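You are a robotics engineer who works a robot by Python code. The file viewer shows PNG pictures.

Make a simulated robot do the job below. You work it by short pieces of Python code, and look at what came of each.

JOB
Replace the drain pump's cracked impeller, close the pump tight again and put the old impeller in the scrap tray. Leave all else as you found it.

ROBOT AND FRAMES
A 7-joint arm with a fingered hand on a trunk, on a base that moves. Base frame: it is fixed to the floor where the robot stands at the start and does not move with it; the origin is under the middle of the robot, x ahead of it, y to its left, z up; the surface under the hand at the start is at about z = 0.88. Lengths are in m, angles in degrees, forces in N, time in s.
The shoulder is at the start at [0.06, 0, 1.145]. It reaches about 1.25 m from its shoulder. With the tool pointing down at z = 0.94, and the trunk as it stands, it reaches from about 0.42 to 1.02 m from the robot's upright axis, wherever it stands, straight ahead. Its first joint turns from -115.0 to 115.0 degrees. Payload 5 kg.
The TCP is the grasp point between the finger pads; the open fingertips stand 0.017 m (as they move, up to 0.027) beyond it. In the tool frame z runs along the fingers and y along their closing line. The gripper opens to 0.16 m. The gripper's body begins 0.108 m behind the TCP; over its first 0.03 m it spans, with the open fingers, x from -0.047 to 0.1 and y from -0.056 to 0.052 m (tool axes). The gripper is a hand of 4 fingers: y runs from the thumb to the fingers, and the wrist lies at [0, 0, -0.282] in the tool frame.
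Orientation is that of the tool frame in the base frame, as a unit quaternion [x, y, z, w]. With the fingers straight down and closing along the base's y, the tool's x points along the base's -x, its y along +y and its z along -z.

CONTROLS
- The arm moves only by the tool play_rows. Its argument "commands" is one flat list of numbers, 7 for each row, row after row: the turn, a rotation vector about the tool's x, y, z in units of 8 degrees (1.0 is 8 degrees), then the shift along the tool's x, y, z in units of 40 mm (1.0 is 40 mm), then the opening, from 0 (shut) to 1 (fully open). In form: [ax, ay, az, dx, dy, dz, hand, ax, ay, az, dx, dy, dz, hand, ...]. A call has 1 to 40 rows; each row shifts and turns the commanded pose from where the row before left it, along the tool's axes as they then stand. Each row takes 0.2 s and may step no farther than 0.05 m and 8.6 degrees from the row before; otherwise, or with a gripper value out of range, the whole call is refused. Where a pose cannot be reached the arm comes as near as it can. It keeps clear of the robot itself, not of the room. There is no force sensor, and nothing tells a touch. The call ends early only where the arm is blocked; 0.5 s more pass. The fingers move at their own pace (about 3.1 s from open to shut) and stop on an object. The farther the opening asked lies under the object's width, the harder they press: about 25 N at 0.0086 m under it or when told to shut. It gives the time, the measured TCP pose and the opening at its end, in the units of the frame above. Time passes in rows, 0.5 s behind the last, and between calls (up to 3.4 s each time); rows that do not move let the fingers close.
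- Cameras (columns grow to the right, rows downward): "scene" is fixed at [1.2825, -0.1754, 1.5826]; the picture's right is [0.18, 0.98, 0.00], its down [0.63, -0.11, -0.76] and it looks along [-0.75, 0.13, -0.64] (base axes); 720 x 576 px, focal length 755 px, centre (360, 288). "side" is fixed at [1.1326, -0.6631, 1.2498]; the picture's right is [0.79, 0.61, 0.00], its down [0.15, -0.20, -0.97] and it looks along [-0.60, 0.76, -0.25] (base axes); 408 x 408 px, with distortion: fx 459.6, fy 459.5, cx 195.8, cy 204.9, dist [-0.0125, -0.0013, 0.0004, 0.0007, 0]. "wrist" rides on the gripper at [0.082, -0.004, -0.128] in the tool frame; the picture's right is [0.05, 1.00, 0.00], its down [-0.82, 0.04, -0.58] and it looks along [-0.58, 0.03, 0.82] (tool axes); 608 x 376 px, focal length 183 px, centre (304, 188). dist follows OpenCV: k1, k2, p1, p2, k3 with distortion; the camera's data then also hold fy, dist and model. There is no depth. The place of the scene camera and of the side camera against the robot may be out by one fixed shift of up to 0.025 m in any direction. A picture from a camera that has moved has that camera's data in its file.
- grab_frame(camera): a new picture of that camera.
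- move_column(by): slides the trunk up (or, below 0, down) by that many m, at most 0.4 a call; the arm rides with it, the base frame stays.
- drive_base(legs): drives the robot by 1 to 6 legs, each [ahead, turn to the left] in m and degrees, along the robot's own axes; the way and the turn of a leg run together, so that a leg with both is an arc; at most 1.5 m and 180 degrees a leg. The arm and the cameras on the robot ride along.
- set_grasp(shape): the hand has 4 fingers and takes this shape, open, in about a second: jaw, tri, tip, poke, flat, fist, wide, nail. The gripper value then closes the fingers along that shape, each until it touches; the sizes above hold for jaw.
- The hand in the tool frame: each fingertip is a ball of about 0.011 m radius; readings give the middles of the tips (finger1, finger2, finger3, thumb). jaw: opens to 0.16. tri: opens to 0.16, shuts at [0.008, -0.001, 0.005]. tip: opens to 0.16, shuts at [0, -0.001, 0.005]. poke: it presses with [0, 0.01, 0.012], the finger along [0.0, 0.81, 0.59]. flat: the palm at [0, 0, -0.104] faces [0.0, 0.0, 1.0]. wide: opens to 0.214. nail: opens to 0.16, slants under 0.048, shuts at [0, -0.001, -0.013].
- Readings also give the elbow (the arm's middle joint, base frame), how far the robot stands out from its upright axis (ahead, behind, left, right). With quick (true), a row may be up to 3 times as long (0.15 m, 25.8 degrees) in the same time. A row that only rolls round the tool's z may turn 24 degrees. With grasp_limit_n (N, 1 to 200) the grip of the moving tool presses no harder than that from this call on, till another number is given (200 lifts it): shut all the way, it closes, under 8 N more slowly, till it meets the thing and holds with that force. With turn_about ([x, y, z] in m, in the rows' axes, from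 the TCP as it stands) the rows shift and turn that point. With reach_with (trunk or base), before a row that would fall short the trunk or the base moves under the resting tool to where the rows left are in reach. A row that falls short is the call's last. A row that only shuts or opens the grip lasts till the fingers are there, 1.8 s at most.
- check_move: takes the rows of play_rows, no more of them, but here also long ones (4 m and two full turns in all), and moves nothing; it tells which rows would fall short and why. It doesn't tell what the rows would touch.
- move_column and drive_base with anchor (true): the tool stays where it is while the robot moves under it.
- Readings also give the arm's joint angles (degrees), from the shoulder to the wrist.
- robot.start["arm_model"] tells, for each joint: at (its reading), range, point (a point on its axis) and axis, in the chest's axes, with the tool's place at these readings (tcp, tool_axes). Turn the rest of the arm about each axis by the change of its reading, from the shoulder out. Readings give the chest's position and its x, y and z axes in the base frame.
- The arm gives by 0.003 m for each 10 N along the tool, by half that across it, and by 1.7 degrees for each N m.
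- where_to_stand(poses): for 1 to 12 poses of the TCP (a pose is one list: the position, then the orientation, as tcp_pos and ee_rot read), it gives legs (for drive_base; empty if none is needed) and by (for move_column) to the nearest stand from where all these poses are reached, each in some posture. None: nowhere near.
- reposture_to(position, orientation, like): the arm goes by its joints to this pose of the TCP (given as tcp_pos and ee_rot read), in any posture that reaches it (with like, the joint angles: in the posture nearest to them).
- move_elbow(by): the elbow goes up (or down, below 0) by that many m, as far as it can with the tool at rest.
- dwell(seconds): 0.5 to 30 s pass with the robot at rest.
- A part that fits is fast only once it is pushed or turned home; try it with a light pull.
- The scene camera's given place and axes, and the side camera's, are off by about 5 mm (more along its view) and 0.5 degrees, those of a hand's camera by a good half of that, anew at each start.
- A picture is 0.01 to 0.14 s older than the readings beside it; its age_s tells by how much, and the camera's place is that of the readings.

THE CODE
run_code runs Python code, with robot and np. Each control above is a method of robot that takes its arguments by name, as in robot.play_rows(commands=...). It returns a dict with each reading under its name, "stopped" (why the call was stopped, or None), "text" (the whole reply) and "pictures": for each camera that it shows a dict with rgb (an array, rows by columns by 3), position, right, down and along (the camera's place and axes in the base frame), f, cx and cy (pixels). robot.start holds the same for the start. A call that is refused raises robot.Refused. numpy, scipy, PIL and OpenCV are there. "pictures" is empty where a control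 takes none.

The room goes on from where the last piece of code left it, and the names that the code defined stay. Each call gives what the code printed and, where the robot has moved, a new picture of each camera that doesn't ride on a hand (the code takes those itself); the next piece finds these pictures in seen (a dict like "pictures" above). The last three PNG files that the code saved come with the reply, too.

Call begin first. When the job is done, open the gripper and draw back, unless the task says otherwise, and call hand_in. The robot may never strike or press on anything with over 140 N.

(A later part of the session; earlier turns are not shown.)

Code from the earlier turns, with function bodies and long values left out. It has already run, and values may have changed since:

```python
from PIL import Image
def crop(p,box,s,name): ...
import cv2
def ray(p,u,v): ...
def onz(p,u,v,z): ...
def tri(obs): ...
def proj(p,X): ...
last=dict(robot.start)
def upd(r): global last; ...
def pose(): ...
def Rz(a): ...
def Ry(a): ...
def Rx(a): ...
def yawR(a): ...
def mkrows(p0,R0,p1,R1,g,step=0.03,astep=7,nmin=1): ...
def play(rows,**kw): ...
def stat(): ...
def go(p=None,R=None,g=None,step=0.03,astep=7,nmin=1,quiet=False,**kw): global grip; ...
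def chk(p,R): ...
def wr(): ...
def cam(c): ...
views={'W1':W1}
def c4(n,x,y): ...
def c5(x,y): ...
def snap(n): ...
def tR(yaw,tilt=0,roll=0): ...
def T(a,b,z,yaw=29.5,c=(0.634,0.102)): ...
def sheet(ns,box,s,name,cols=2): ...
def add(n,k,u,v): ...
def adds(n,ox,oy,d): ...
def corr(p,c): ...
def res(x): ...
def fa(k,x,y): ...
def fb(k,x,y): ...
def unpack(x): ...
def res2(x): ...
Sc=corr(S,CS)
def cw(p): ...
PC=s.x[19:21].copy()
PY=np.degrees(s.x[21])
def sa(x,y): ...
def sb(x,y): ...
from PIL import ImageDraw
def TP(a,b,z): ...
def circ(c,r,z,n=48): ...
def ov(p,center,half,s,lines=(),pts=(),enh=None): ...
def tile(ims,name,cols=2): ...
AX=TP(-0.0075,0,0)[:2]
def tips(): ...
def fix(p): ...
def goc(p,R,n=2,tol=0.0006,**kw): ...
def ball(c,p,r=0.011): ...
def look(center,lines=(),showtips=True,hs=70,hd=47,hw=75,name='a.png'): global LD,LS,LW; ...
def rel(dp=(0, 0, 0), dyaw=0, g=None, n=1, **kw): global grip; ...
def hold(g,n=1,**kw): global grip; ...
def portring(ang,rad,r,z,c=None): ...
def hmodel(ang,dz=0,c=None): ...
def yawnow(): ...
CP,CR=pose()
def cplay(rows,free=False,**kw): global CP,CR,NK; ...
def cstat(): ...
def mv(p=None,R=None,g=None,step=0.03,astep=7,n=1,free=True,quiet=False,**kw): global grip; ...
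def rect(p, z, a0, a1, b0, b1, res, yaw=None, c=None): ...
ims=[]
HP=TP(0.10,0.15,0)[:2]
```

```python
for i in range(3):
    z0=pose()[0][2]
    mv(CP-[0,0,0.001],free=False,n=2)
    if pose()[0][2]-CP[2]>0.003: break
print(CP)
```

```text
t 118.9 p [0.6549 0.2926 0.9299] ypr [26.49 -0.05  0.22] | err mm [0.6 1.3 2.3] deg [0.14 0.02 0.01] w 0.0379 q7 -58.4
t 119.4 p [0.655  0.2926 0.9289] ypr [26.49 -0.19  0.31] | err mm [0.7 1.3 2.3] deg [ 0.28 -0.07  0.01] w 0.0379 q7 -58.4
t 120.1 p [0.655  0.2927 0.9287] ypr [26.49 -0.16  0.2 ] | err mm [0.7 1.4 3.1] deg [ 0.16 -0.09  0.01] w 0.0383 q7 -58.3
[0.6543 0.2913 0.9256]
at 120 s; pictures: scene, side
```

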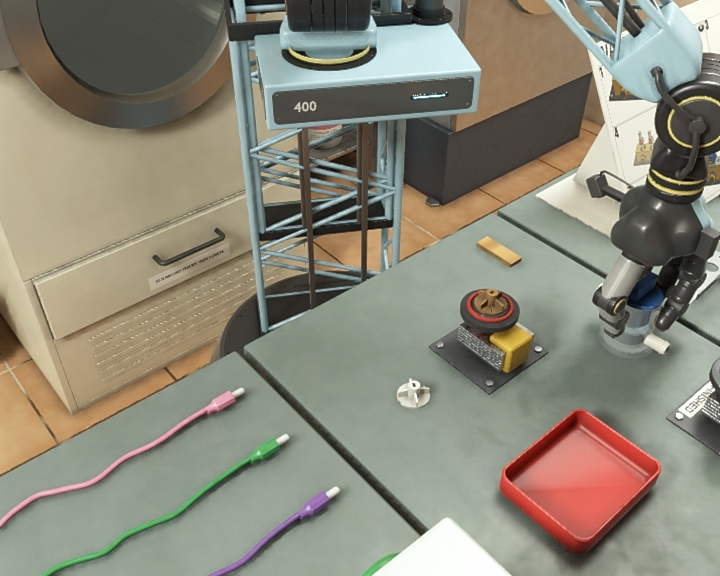

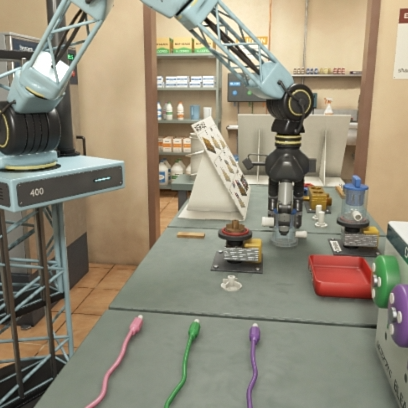

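```python
mv(CP+[0,0,0.0008],free=False)
H_CP,H_CR=CP.copy(),CR
hold(0.4); hold(0.65)
look([*HP,0.93],[circ(HP,0.034,0.8795)],showtips=False,name='b.png')
H_W=LW;H_S=LS
mv([*HP,1.04],step=0.015)
mv(T(0.0,0,1.04,PY,AX),yawR(PY),step=0.025)
mv(T(0.05,0,0.985,PY,AX),yawR(PY),step=0.015)
snap('O1')
mv(T(0.0,0,0.985,PY,AX),yawR(PY),step=0.015)
snap('O2')
LS=fix(cam('scene'))
tile([ov(cw(views['O1']),[*AX,0.96],45,7,enh=(0,170)),ov(cw(views['O2']),[*AX,0.96],45,7,enh=(0,170))],'a.png')
```

```text
t 120.5 p [0.6551 0.2926 0.9287] ypr [26.49 -0.16  0.2 ] | err mm [0.8 1.3 2.3] deg [ 0.16 -0.09  0.01] w 0.0384 q7 -58.4
t 122.2 p [0.6546 0.2912 0.9273] ypr [26.6  -0.14  0.09] w 0.0665 q [6.8, 44.7, 45.6, 103.2, -40.8, 49.9, -58.3]
[[0.0306, 0.0416, 0.0064], [-0.0005, 0.0451, 0.0058], [-0.0295, 0.0431, 0.0061], [0.0006, -0.0459, 0.0046]]
t 127.4 p [0.6546 0.2913 0.9272] ypr [26.6  -0.14  0.09] w 0.0996 q [6.8, 44.7, 45.6, 103.2, -40.9, 49.9, -58.3]
[[0.0296, 0.0617, 0.0063], [0.0003, 0.0618, 0.0055], [-0.0296, 0.0616, 0.0068], [0.0006, -0.0638, 0.0041]]
t 129.5 p [0.653  0.2918 1.0393] ypr [26.6  -0.14  0.09] | err mm [-1.2  0.5 -0.6] deg [ 0.05 -0.1   0.1 ] w 0.0996 q7 -63.4
t 131.6 p [0.6345 0.109  1.0388] ypr [29.66 -0.42  0.24] | err mm [-0.5  1.1 -1. ] deg [ 0.37 -0.21  0.03] w 0.0996 q7 -81.0
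t 133.2 p [0.6793 0.1328 0.9851] ypr [29.66  0.    0.  ] | err mm [0.7 0.3 0.1] deg [-0.    0.    0.03] w 0.0996 q7 -76.8
t 134.4 p [0.6356 0.1084 0.9846] ypr [29.66 -0.08 -0.14] | err mm [ 0.5  0.6 -0.3] deg [-0.07 -0.12  0.03] w 0.0996 q7 -77.0
at 134 s; pictures: scene, side, b.png, a.png
```

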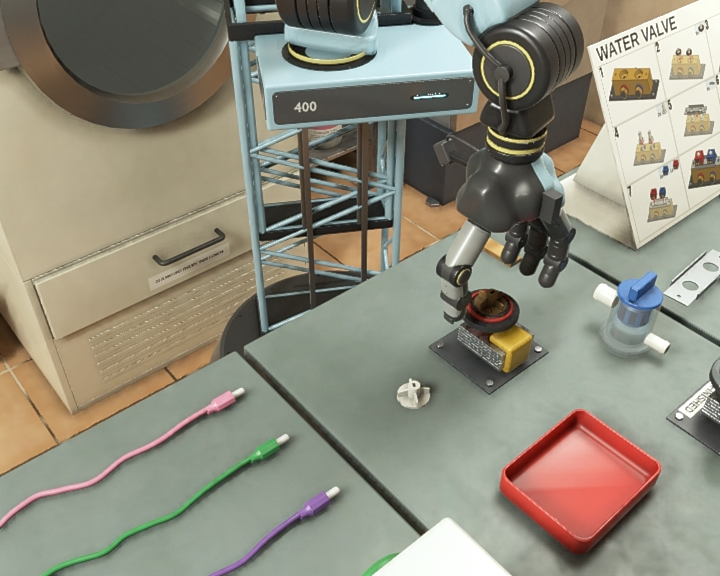

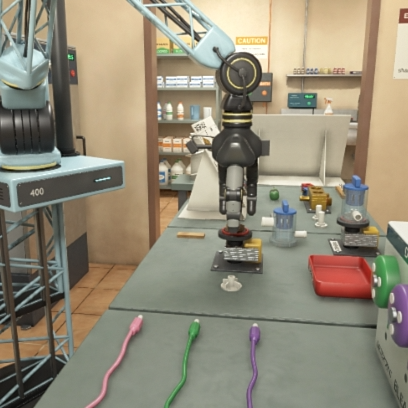

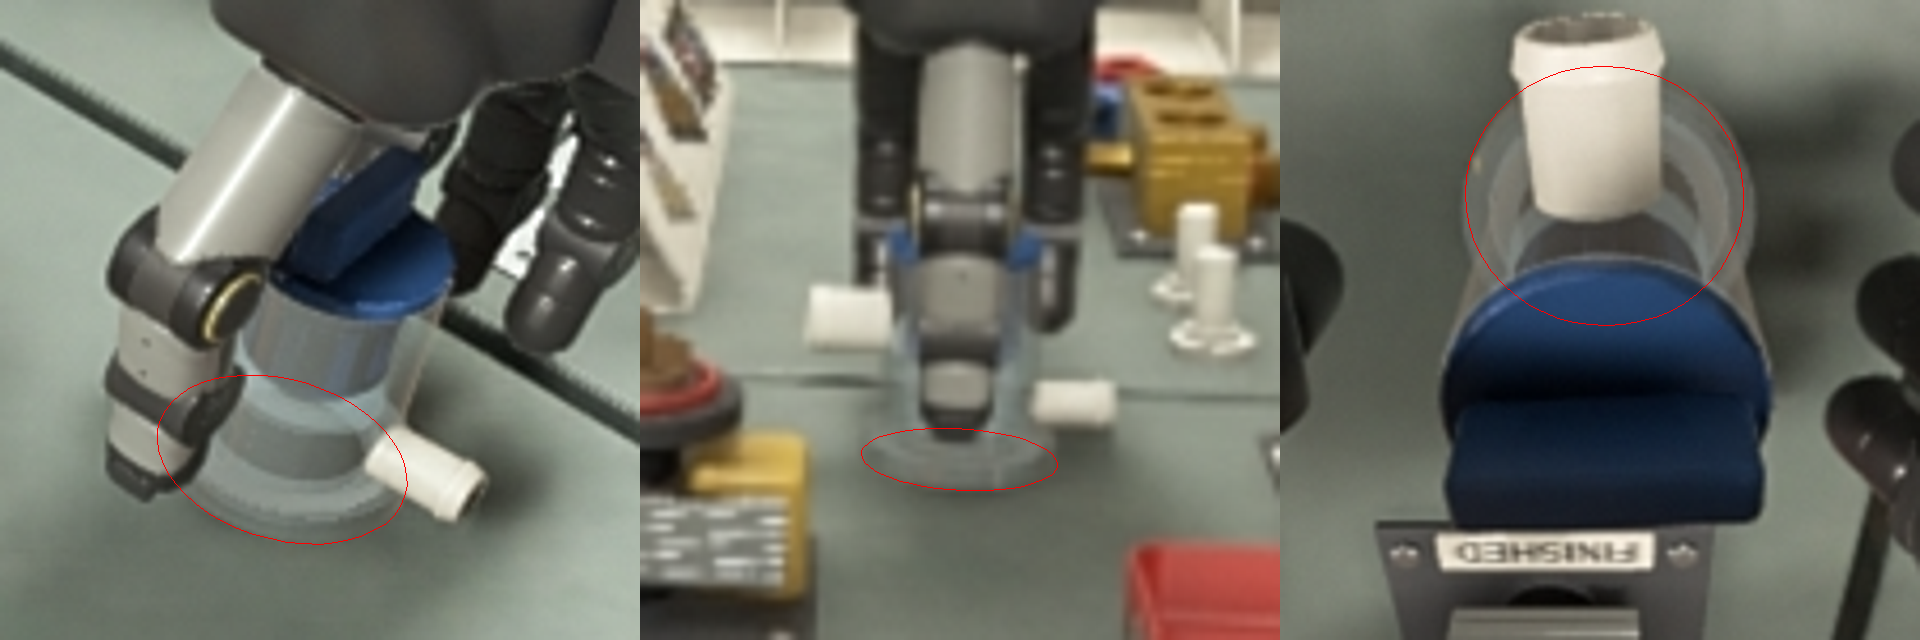

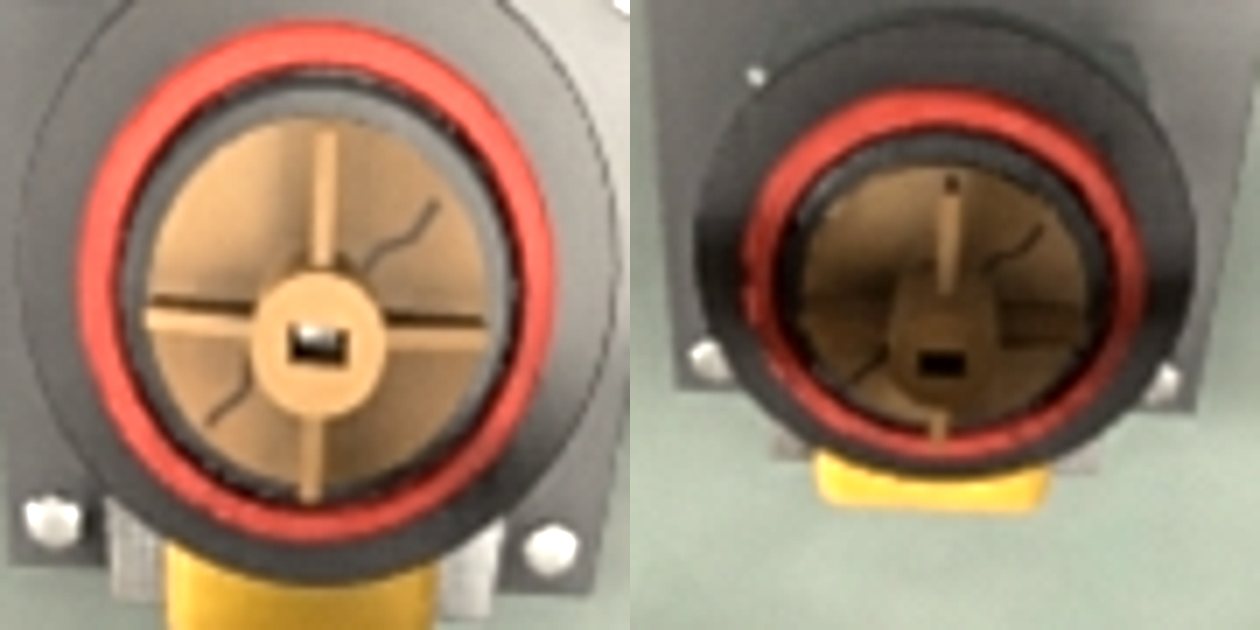

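```python
mv(T(0.0,0,1.02,PY,AX),yawR(PY),step=0.015)
upd(robot.set_grasp(shape='tip')); hold(0.4)
mv(T(0.05,0,0.995,PY+45,AX),yawR(PY+45)); snap('O3')
mv(T(0.0,0,0.995,PY+45,AX),yawR(PY+45)); snap('O4')
mv(T(0.05,0,0.995,PY-45,AX),yawR(PY-45)); snap('O5')
mv(T(0.0,0,0.995,PY-45,AX),yawR(PY-45)); snap('O6')
mv(T(0.0,0,1.09,PY-45,AX),yawR(PY-45))
SO=fix(cam('scene'));DO=fix(cam('side'))
def impmodel(c,ang,z0,hub=0.0205,vane=0.0105,rh=0.0068,rd=0.02):
    L=[circ(c,rd,z0+0.002),circ(c,rh,z0+hub)]
    u=Rz(ang).apply([1,0,0]);v=Rz(ang).apply([0,1,0]);C=np.array([c[0],c[1],z0])
    L.append(np.array([C+[0,0,hub]+a*0.003*u+b*0.0018*v for a,b in[(1,1),(1,-1),(-1,-1),(-1,1),(1,1)]]))
    for w in (u,v,-u,-v): L.append(np.array([C+rh*w+[0,0,vane],C+rd*w+[0,0,vane],C+rd*w+[0,0,.002]]))
    return L
M=impmodel(AX,PY+90,0.953)
tile([ov(cw(views[n]),[*AX,0.962],36,7,M,enh=(0,170)) for n in ['O1','O2','O3','O4','O5','O6']],'a.png',3)
tile([ov(SO,[*AX,0.962],36,10,M),ov(DO,[*AX,0.962],24,15,M)],'b.png')
```

```text
t 135.5 p [0.6357 0.1093 1.0191] ypr [29.66  0.    0.  ] | err mm [ 0.6  1.4 -0.8] deg [ 0.   -0.    0.03] w 0.0996 q7 -79.5
t 139.1 p [0.6359 0.1092 1.019 ] ypr [29.66  0.    0.  ] w 0.0637 q [32.2, 32.4, 55.1, 112.5, -33.7, 52.5, -79.5]
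[[0.0296, 0.126, -0.0152], [0.0002, 0.0422, 0.0068], [-0.0298, 0.1248, -0.0155], [0.0001, -0.0442, 0.0037]]
t 141.0 p [0.6479 0.1554 0.9929] ypr [74.98  0.18  0.14] | err mm [-0.4 -0.4 -1.8] deg [-0.12  0.16  0.31] w 0.0636 q7 -112.4
t 141.9 p [0.6347 0.106  0.9943] ypr [74.79 -0.09 -0.07] | err mm [-0.3 -1.5 -0.6] deg [ 0.06 -0.08  0.15] w 0.0636 q7 -115.5
t 145.0 p [0.684  0.0954 0.9939] ypr [-15.51   0.13   0.1 ] | err mm [ 0.6  0.8 -1. ] deg [ 0.11  0.09 -0.12] w 0.0636 q7 -42.4
t 145.9 p [0.6355 0.1091 0.9962] ypr [-15.29   0.     0.  ] | err mm [0.4 1.2 1. ] deg [-0.   -0.    0.08] w 0.0636 q7 -40.5
t 147.2 p [0.6362 0.1084 1.089 ] ypr [-15.29  -0.11   0.02] | err mm [ 1.   0.6 -0.9] deg [-0.01 -0.1   0.08] w 0.0636 q7 -45.8
at 147 s; pictures: scene, side, a.png, b.png
```

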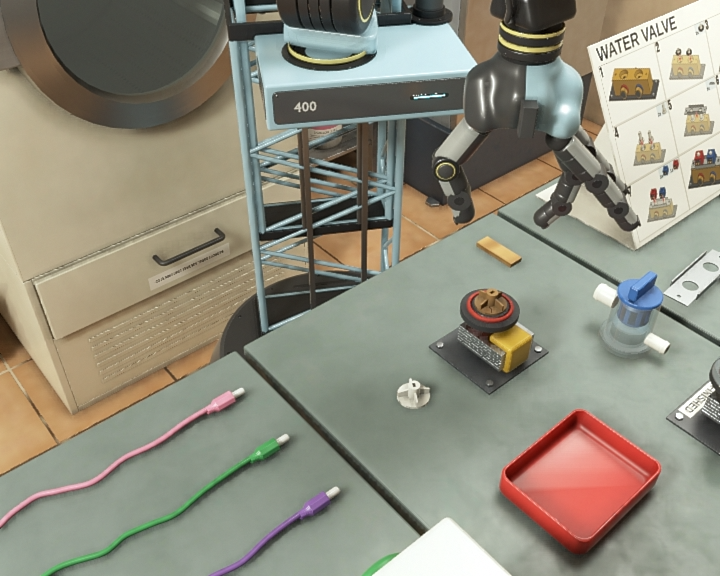

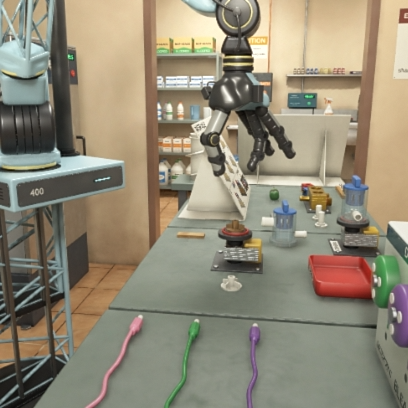

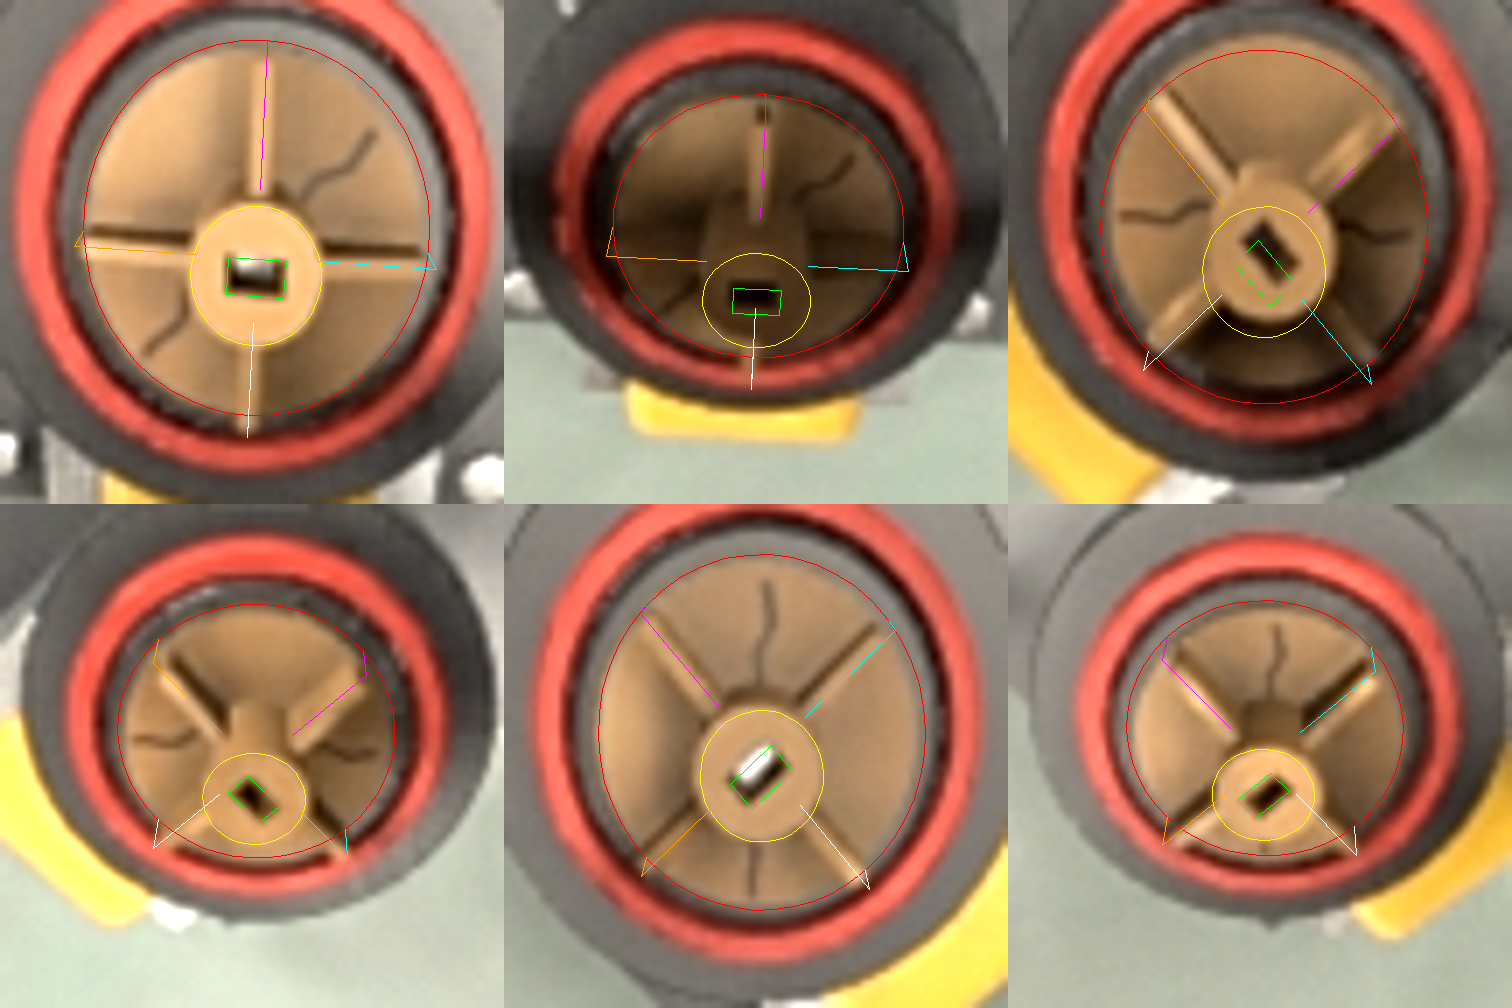

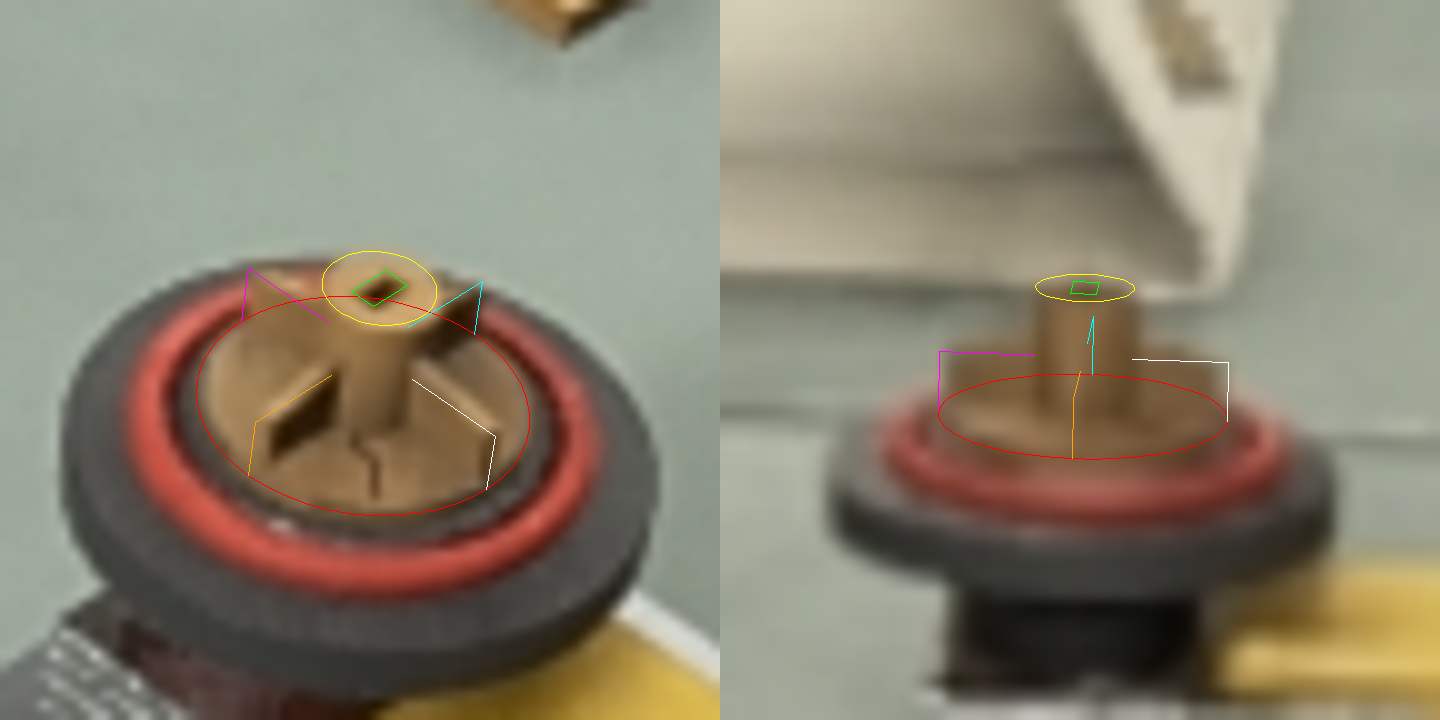

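```python
def cwt(p):
    # wrist camera with the tracked (less noisy) tool pose; only in free air
    q=cw(p); P0,R0=pose(); dR=CR*R0.inv()
    q=dict(q); q['position']=CP+dR.apply(q['position']-P0)
    for k in('right','down','along'): q[k]=dR.apply(q[k])
    return q
def look2(center,lines=(),showtips=True,name='a.png',track=True,enh=None,hs=36,hd=24,hw=40):
    global LS,LD,LW
    LS=fix(cam('scene'));LD=fix(cam('side'));w=wr();LW=cwt(w) if track else cw(w)
    ims=[]
    for p,h,e in((LS,hs,None),(LD,hd,None),(LW,hw,enh)):
        L=list(lines)+([ball(t,p) for t in tips()[[1,3]]] if showtips else [])
        ims.append(ov(p,center,h,320/h,L,enh=e))
    tile(ims,name,3)
YI=PY-45
RI=yawR(YI)
def pinch_at(c,z,R): return np.array([c[0],c[1],z])+R.apply([0,0.001,0])
mv(pinch_at(AX,1.0,RI),RI,g=0.17,step=0.02)
hold(0.17,2)
mv(pinch_at(AX,0.985,RI),RI,step=0.005)
look2([*AX,0.968],M[:3],name='a.png')
mv(pinch_at(AX,0.974,RI),RI,step=0.003)
print(last['fingertips'])
look2([*AX,0.968],M[:3],name='b.png')
```

```text
t 149.2 p [0.6361 0.1096 1.0011] ypr [-15.29  -0.11   0.02] | err mm [0.7 0.8 1. ] deg [-0.01 -0.1   0.08] w 0.0263 q7 -40.1
t 149.7 p [0.6362 0.1096 1.001 ] ypr [-15.29  -0.11   0.02] w 0.0263 q [23.9, 29.6, 43.4, 113.1, -27.3, 47.7, -40.1]
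[[0.0299, 0.1249, -0.0156], [0.0001, 0.0237, 0.0075], [-0.0301, 0.121, -0.0118], [-0.0002, -0.0257, 0.004]]
t 150.8 p [0.6367 0.1082 0.9848] ypr [-15.29   0.     0.  ] | err mm [ 1.2 -0.4 -0.2] deg [0.   0.   0.08] w 0.0264 q7 -39.2
t 152.0 p [0.635  0.1091 0.9753] ypr [-15.29  -0.11   0.02] | err mm [-0.3  0.4  1.1] deg [-0.01 -0.1   0.08] w 0.0264 q7 -38.6
[[0.0299, 0.1249, -0.0156], [0.0001, 0.0237, 0.0075], [-0.0301, 0.121, -0.0118], [-0.0002, -0.0257, 0.004]]
at 152 s; pictures: scene, side, a.png, b.png
```

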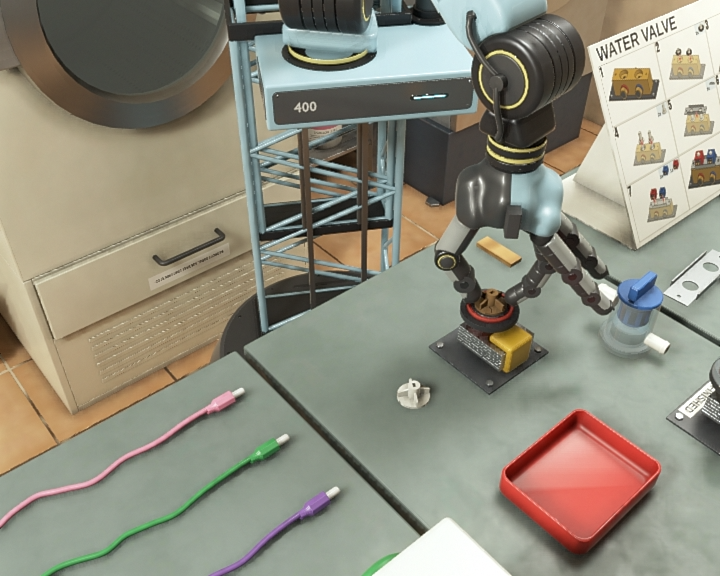

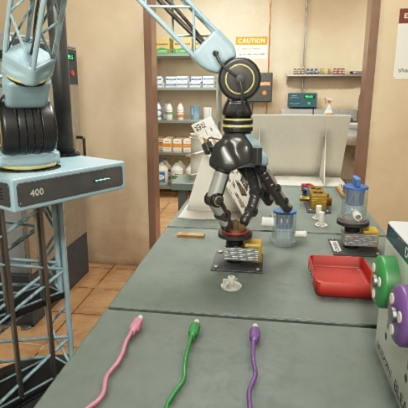

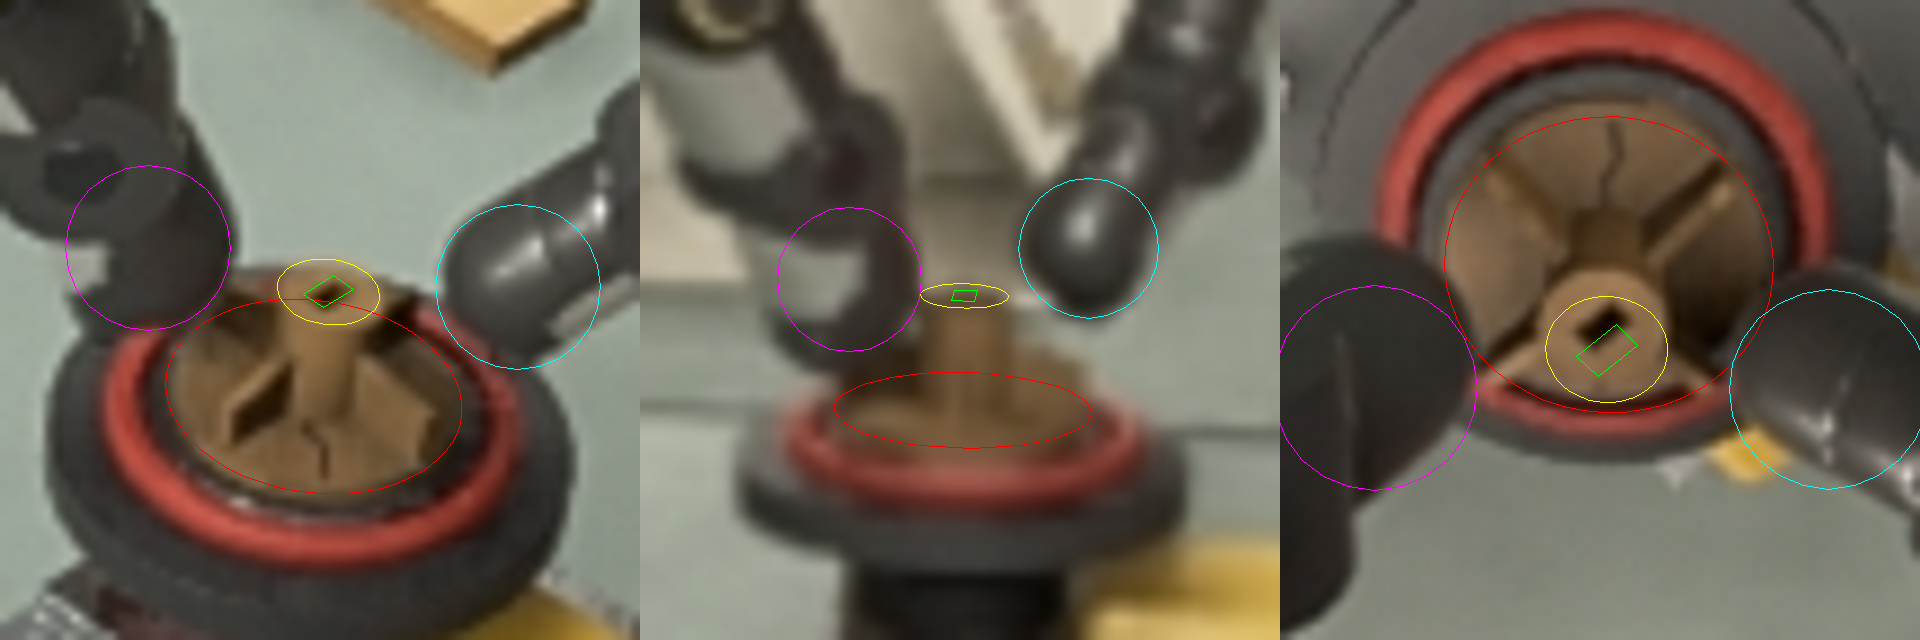

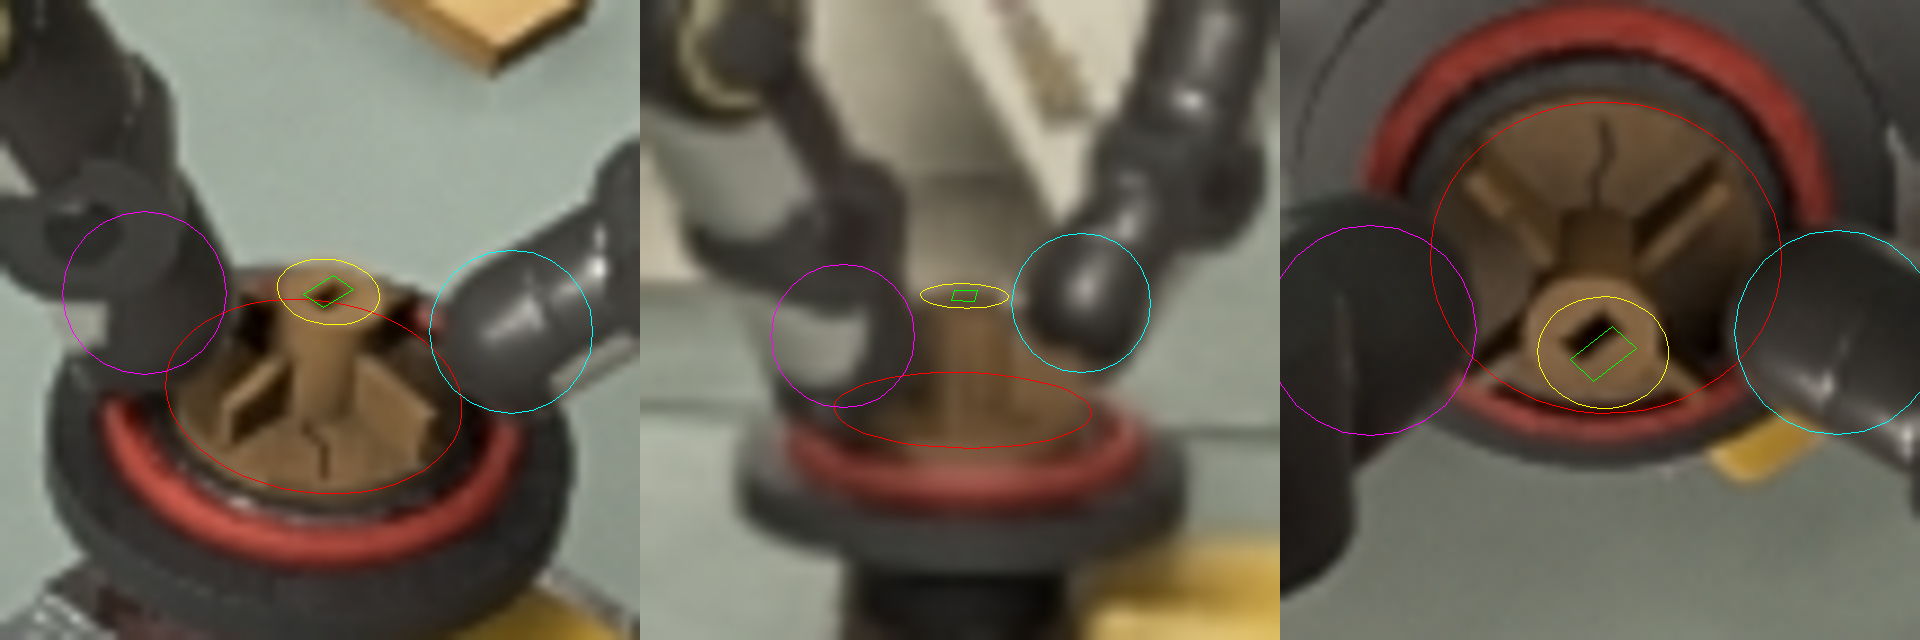

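```python
mv(CP+RI.apply([0.0007,-0.0015,0]),free=False)
hold(0.0,4,grasp_limit_n=200); hold(0.0,3)
cstat()
look2([*AX,0.968],M[:3],name='a.png',showtips=False,enh=(0,140))
OLD_W=LW;OLD_CP=CP.copy();OLD_CR=CR;OLD_S=LS;OLD_D=LD
for i in range(4):
    mv(CP+[0,0,0.002],free=False,n=2); print(last['fingertips'][1],last['fingertips'][3])
look2([*AX,0.968],M[:3],name='b.png',showtips=False,enh=(0,140))
```

```text
t 152.4 p [0.6351 0.108  0.9742] ypr [-15.29  -0.11   0.02] | err mm [0.9 0.5 0. ] deg [-0.01 -0.1   0.08] w 0.0264 q7 -38.7
t 154.5 p [0.6352 0.1085 0.9743] ypr [-15.29  -0.11   0.02] w 0.0081 q [22.6, 31.3, 41.7, 114.2, -29.1, 45.1, -38.7]
[[0.0299, 0.1009, 0.002], [0.0007, 0.0133, 0.0066], [-0.0294, 0.0993, 0.0028], [-0.0003, -0.017, 0.0041]]
t 155.5 p [0.6351 0.1085 0.9742] ypr [-15.29  -0.11   0.02] w 0.0085 q [22.6, 31.3, 41.7, 114.2, -29.1, 45.0, -38.7]
[[0.0307, 0.0949, 0.0043], [0.0007, 0.0133, 0.0066], [-0.0296, 0.0937, 0.0046], [-0.0003, -0.017, 0.0041]]
t 155.5 p [0.6351 0.1085 0.9742] ypr [-15.29  -0.11   0.02] | err mm [0.9 1.  0. ] deg [-0.01 -0.1   0.08] w 0.0085 q7 -38.7
t 156.3 p [0.6339 0.1083 0.9764] ypr [-15.29  -0.11   0.02] | err mm [-0.3  0.8  0.2] deg [-0.01 -0.1   0.08] w 0.0084 q7 -38.8
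[0.0007, 0.0133, 0.0066] [-0.0003, -0.017, 0.0041]
t 157.0 p [0.6348 0.108  0.9772] ypr [-15.29  -0.11   0.02] | err mm [ 0.6  0.5 -1. ] deg [-0.01 -0.1   0.08] w 0.0084 q7 -38.8
[0.0007, 0.0133, 0.0066] [-0.0003, -0.017, 0.0041]
t 157.9 p [0.6348 0.1089 0.9802] ypr [-15.29  -0.11   0.02] | err mm [0.6 1.4 0. ] deg [-0.01 -0.1   0.08] w 0.0086 q7 -39.0
[0.0007, 0.0133, 0.0066] [-0.0003, -0.017, 0.0041]
t 158.8 p [0.6349 0.1081 0.9827] ypr [-15.29  -0.11   0.02] | err mm [0.7 0.6 0.5] deg [-0.01 -0.1   0.08] w 0.0087 q7 -39.2
[0.0007, 0.0133, 0.0066] [-0.0003, -0.017, 0.0041]
at 159 s; pictures: scene, side, a.png, b.png
```

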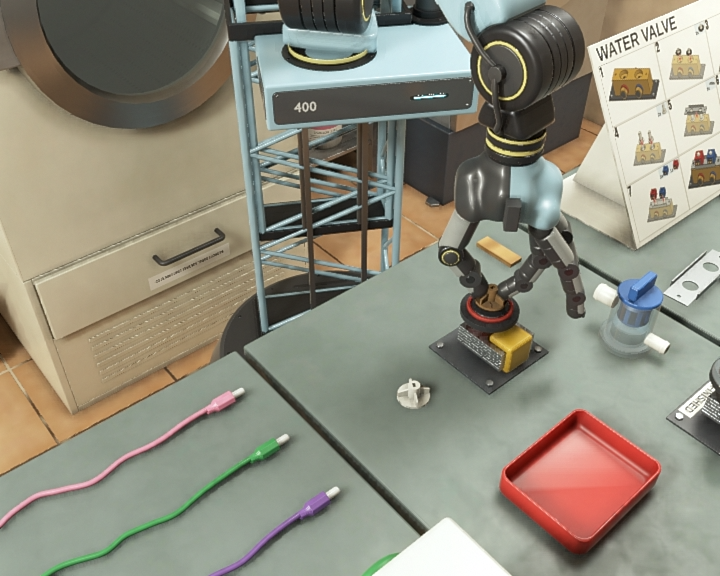

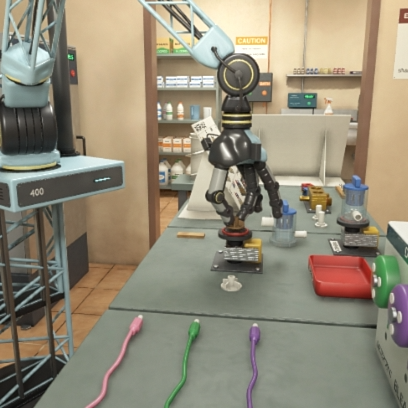

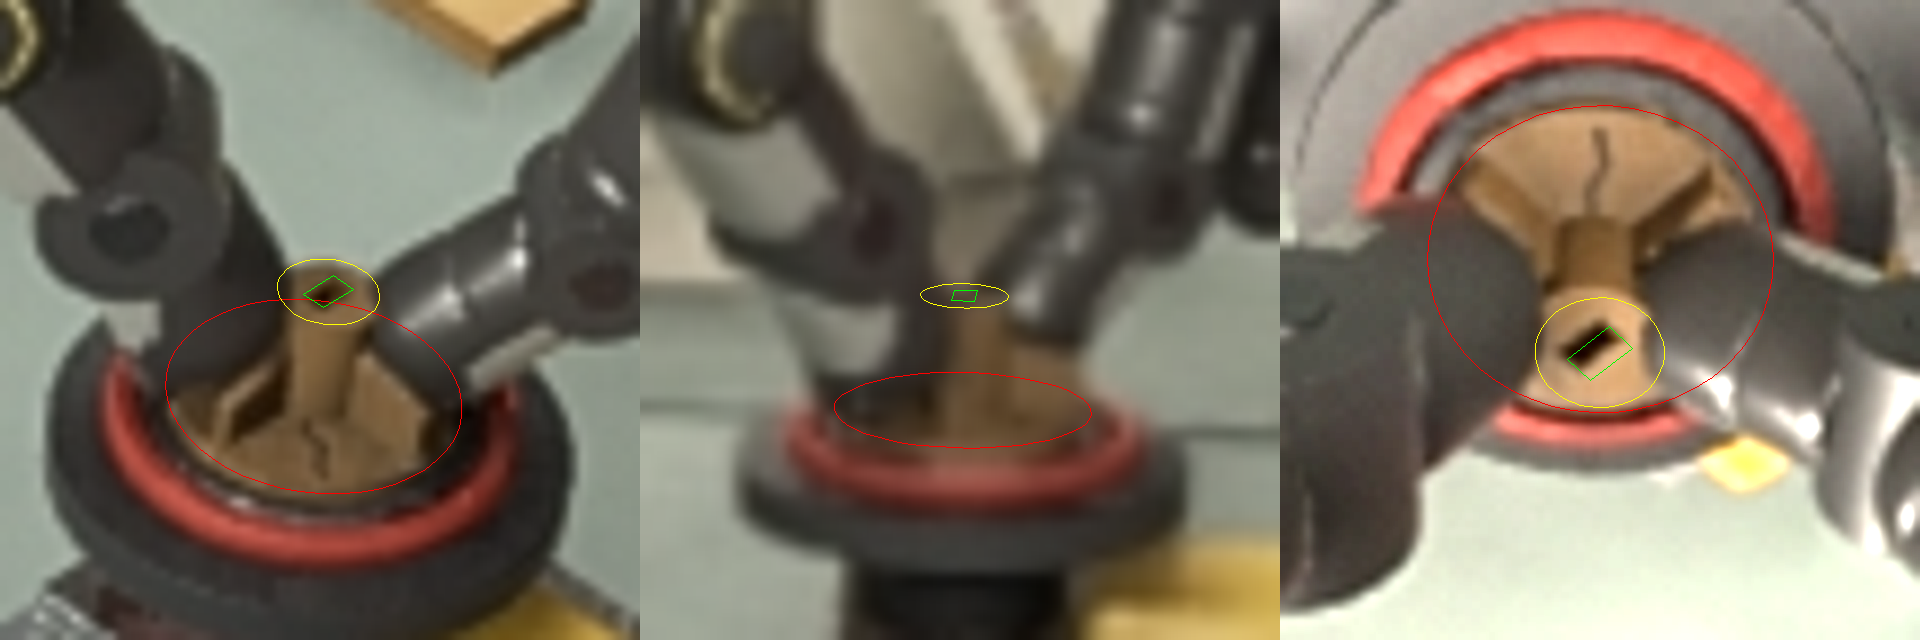

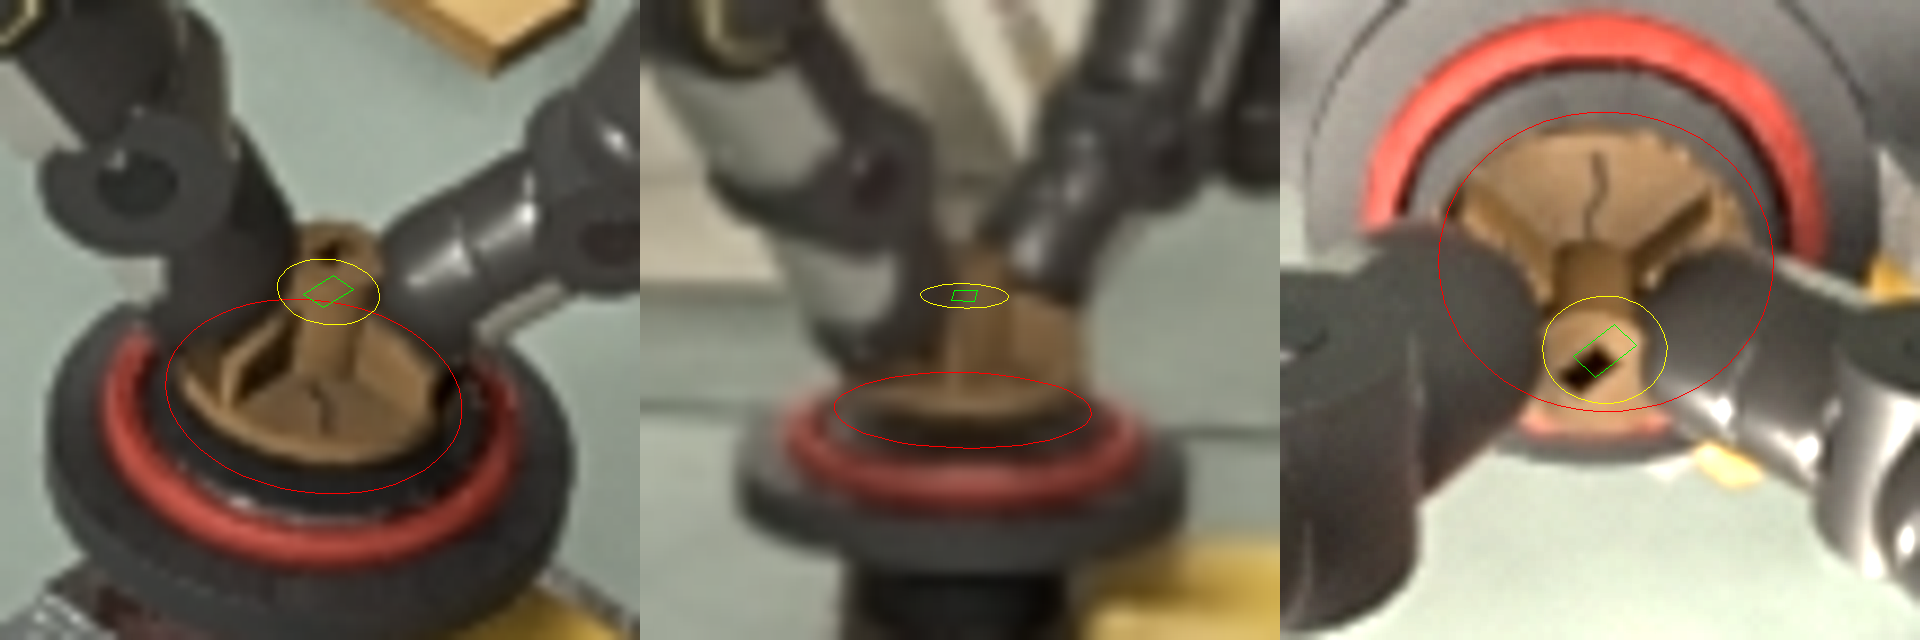

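```python
mv(CP+[0,0,0.008],step=0.002,free=False)
look2([*AX,0.975],[],name='a.png',showtips=False,enh=(0,140))
mv(CP+[0,0,0.016],step=0.002)
print(last['fingertips'])
look2([*AX,0.98],impmodel(AX,PY+90,0.953+CP[2]-OLD_CP[2])[:3],name='b.png',showtips=False,enh=(0,140),hs=44,hd=30,hw=44)
OLD_W2=LW;OLD_CP2=CP.copy();OLD_S2=LS;OLD_D2=LD
```

```text
t 160.0 p [0.6343 0.1079 0.9909] ypr [-15.29  -0.11   0.02] | err mm [0.1 0.4 0.7] deg [-0.01 -0.1   0.08] w 0.0081 q7 -39.8
t 161.8 p [0.6349 0.1069 1.0071] ypr [-15.29  -0.11   0.02] | err mm [ 0.6 -0.5  0.8] deg [-0.01 -0.09  0.07] w 0.0081 q7 -40.8
[[0.0305, 0.094, 0.0046], [0.0007, 0.0133, 0.0066], [-0.03, 0.0953, 0.0047], [-0.0003, -0.017, 0.0041]]
at 162 s; pictures: scene, side, a.png, b.png
```

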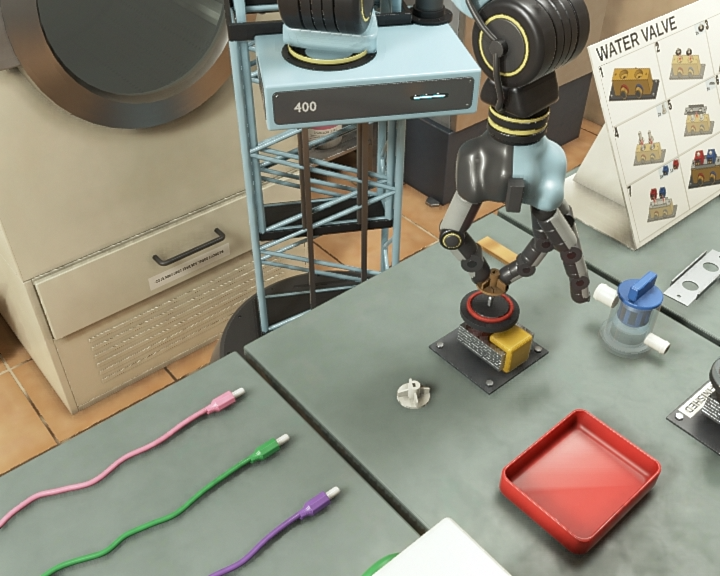

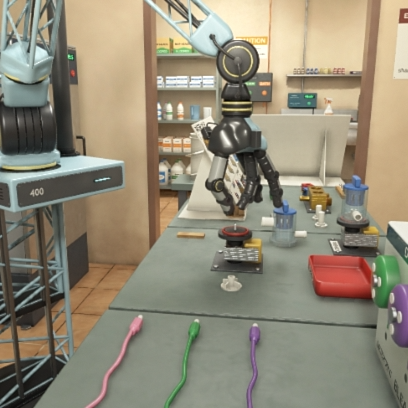

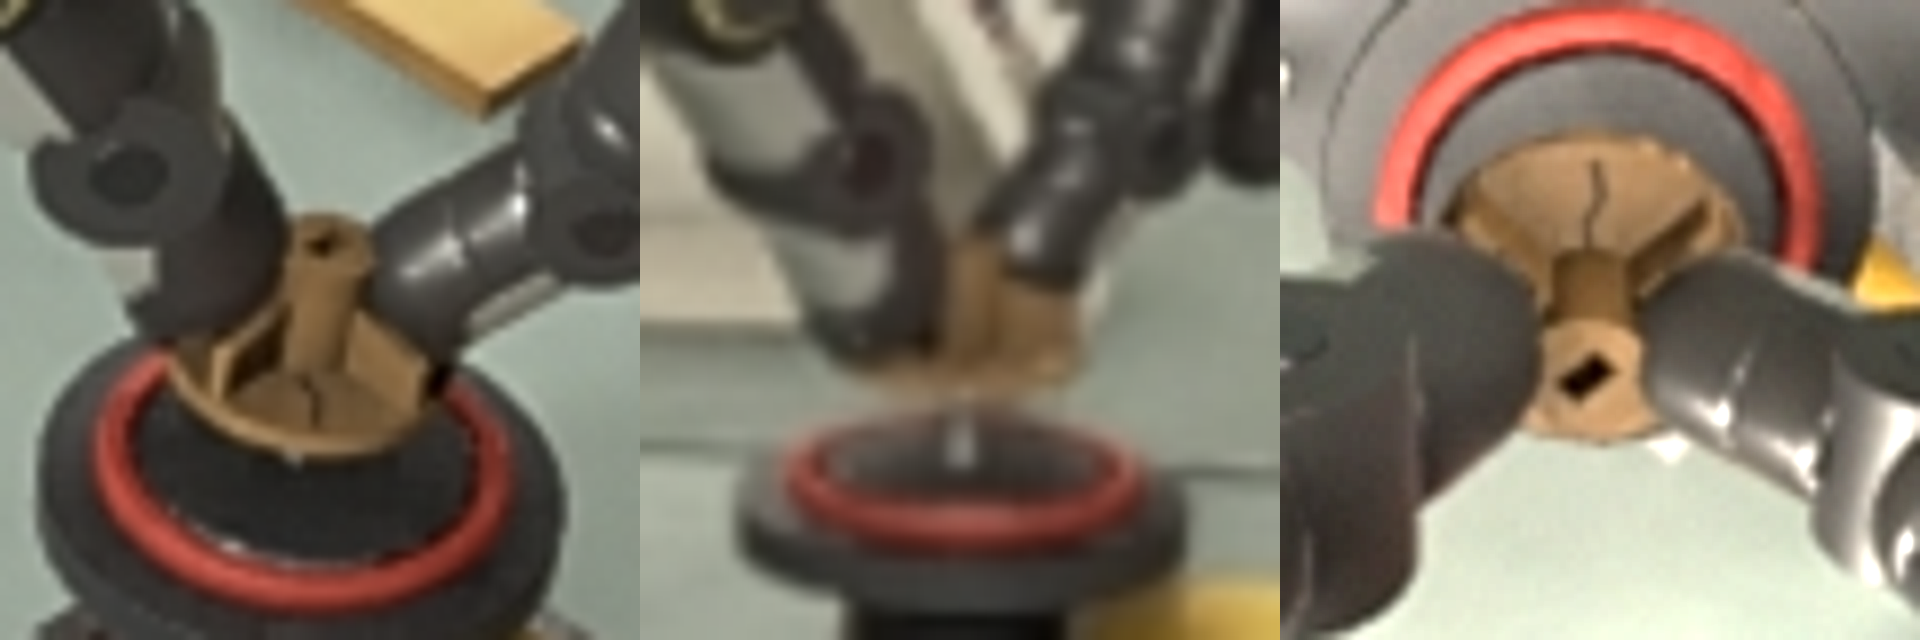

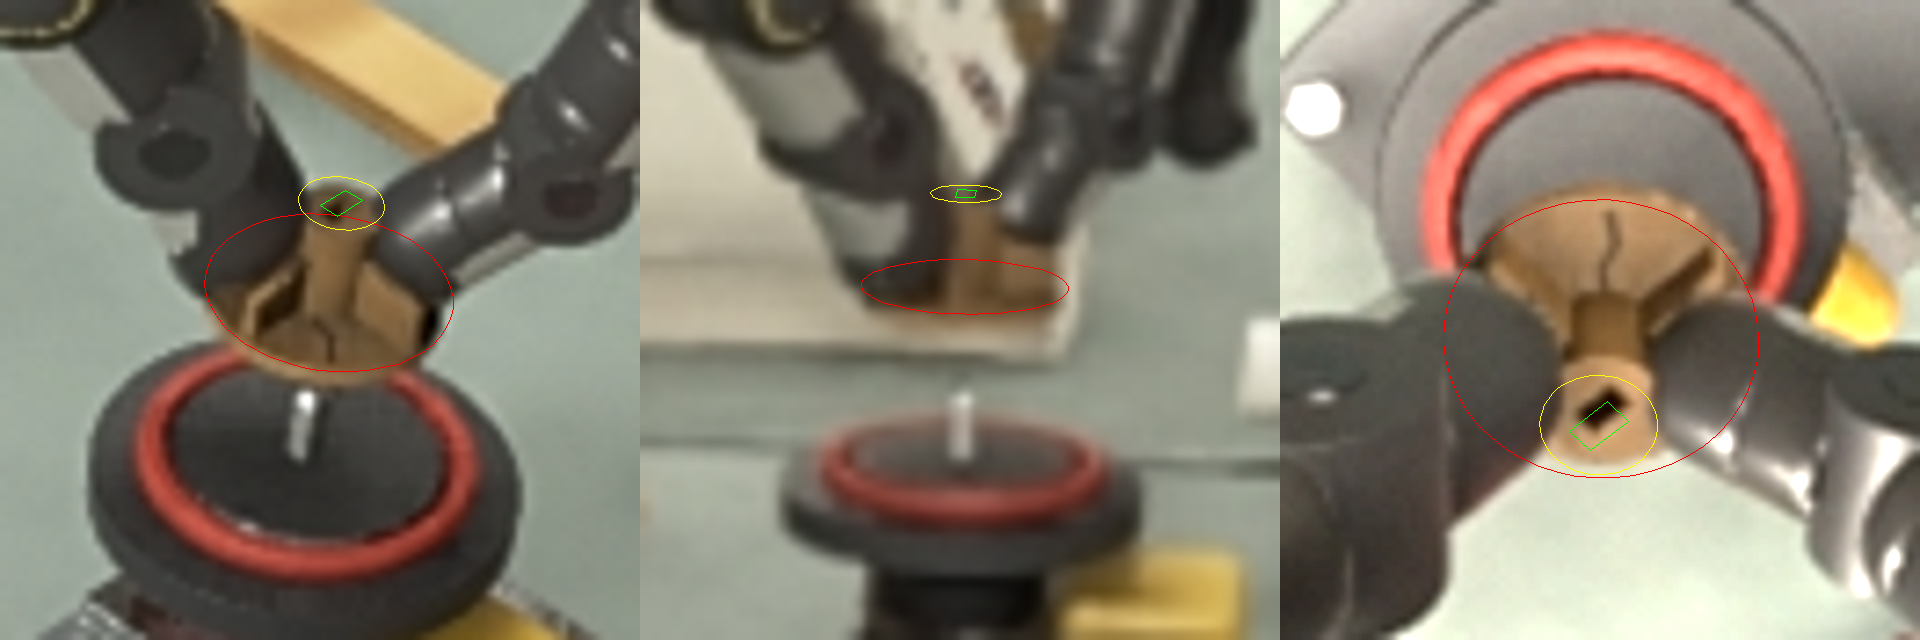

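```python
TR=TP(0.2,-0.066,0)[:2]
mv(CP+[0,0,0.01],step=0.005)
mv([*TR,1.01],yawR(PY),step=0.02,astep=5)
mv([*TR,0.945],step=0.015)
def box(a0,a1,b0,b1,z): return np.array([TP(a,b,z) for a,b in[(a0,b0),(a1,b0),(a1,b1),(a0,b1),(a0,b0)]])
TM=[box(0.147,0.262,-0.147,-0.003,0.906),box(0.15,0.259,-0.144,-0.006,0.882)]
look2([*TR,0.91],TM,hs=110,hd=60,hw=100,showtips=False)
print(last['fingertips'])
```

```text
t 162.6 p [0.6347 0.106  1.0165] ypr [-15.29  -0.11   0.02] | err mm [ 0.4 -1.2  0.2] deg [-0.01 -0.08  0.06] w 0.0081 q7 -41.6
t 165.3 p [0.847  0.153  1.0116] ypr [29.66  0.17 -0.19] | err mm [-0.9  0.1  1.4] deg [-0.22  0.05  0.03] w 0.0089 q7 -85.0
t 166.8 p [0.8495 0.1544 0.9442] ypr [29.55  0.06 -0.22] | err mm [ 1.3  1.3 -0.7] deg [-0.17 -0.06 -0.07] w 0.0084 q7 -82.8
[[0.0305, 0.094, 0.0046], [-0.0003, 0.0143, 0.0064], [-0.0296, 0.0939, 0.0048], [0.0004, -0.0183, 0.0038]]
at 167 s; pictures: scene, side, a.png
```

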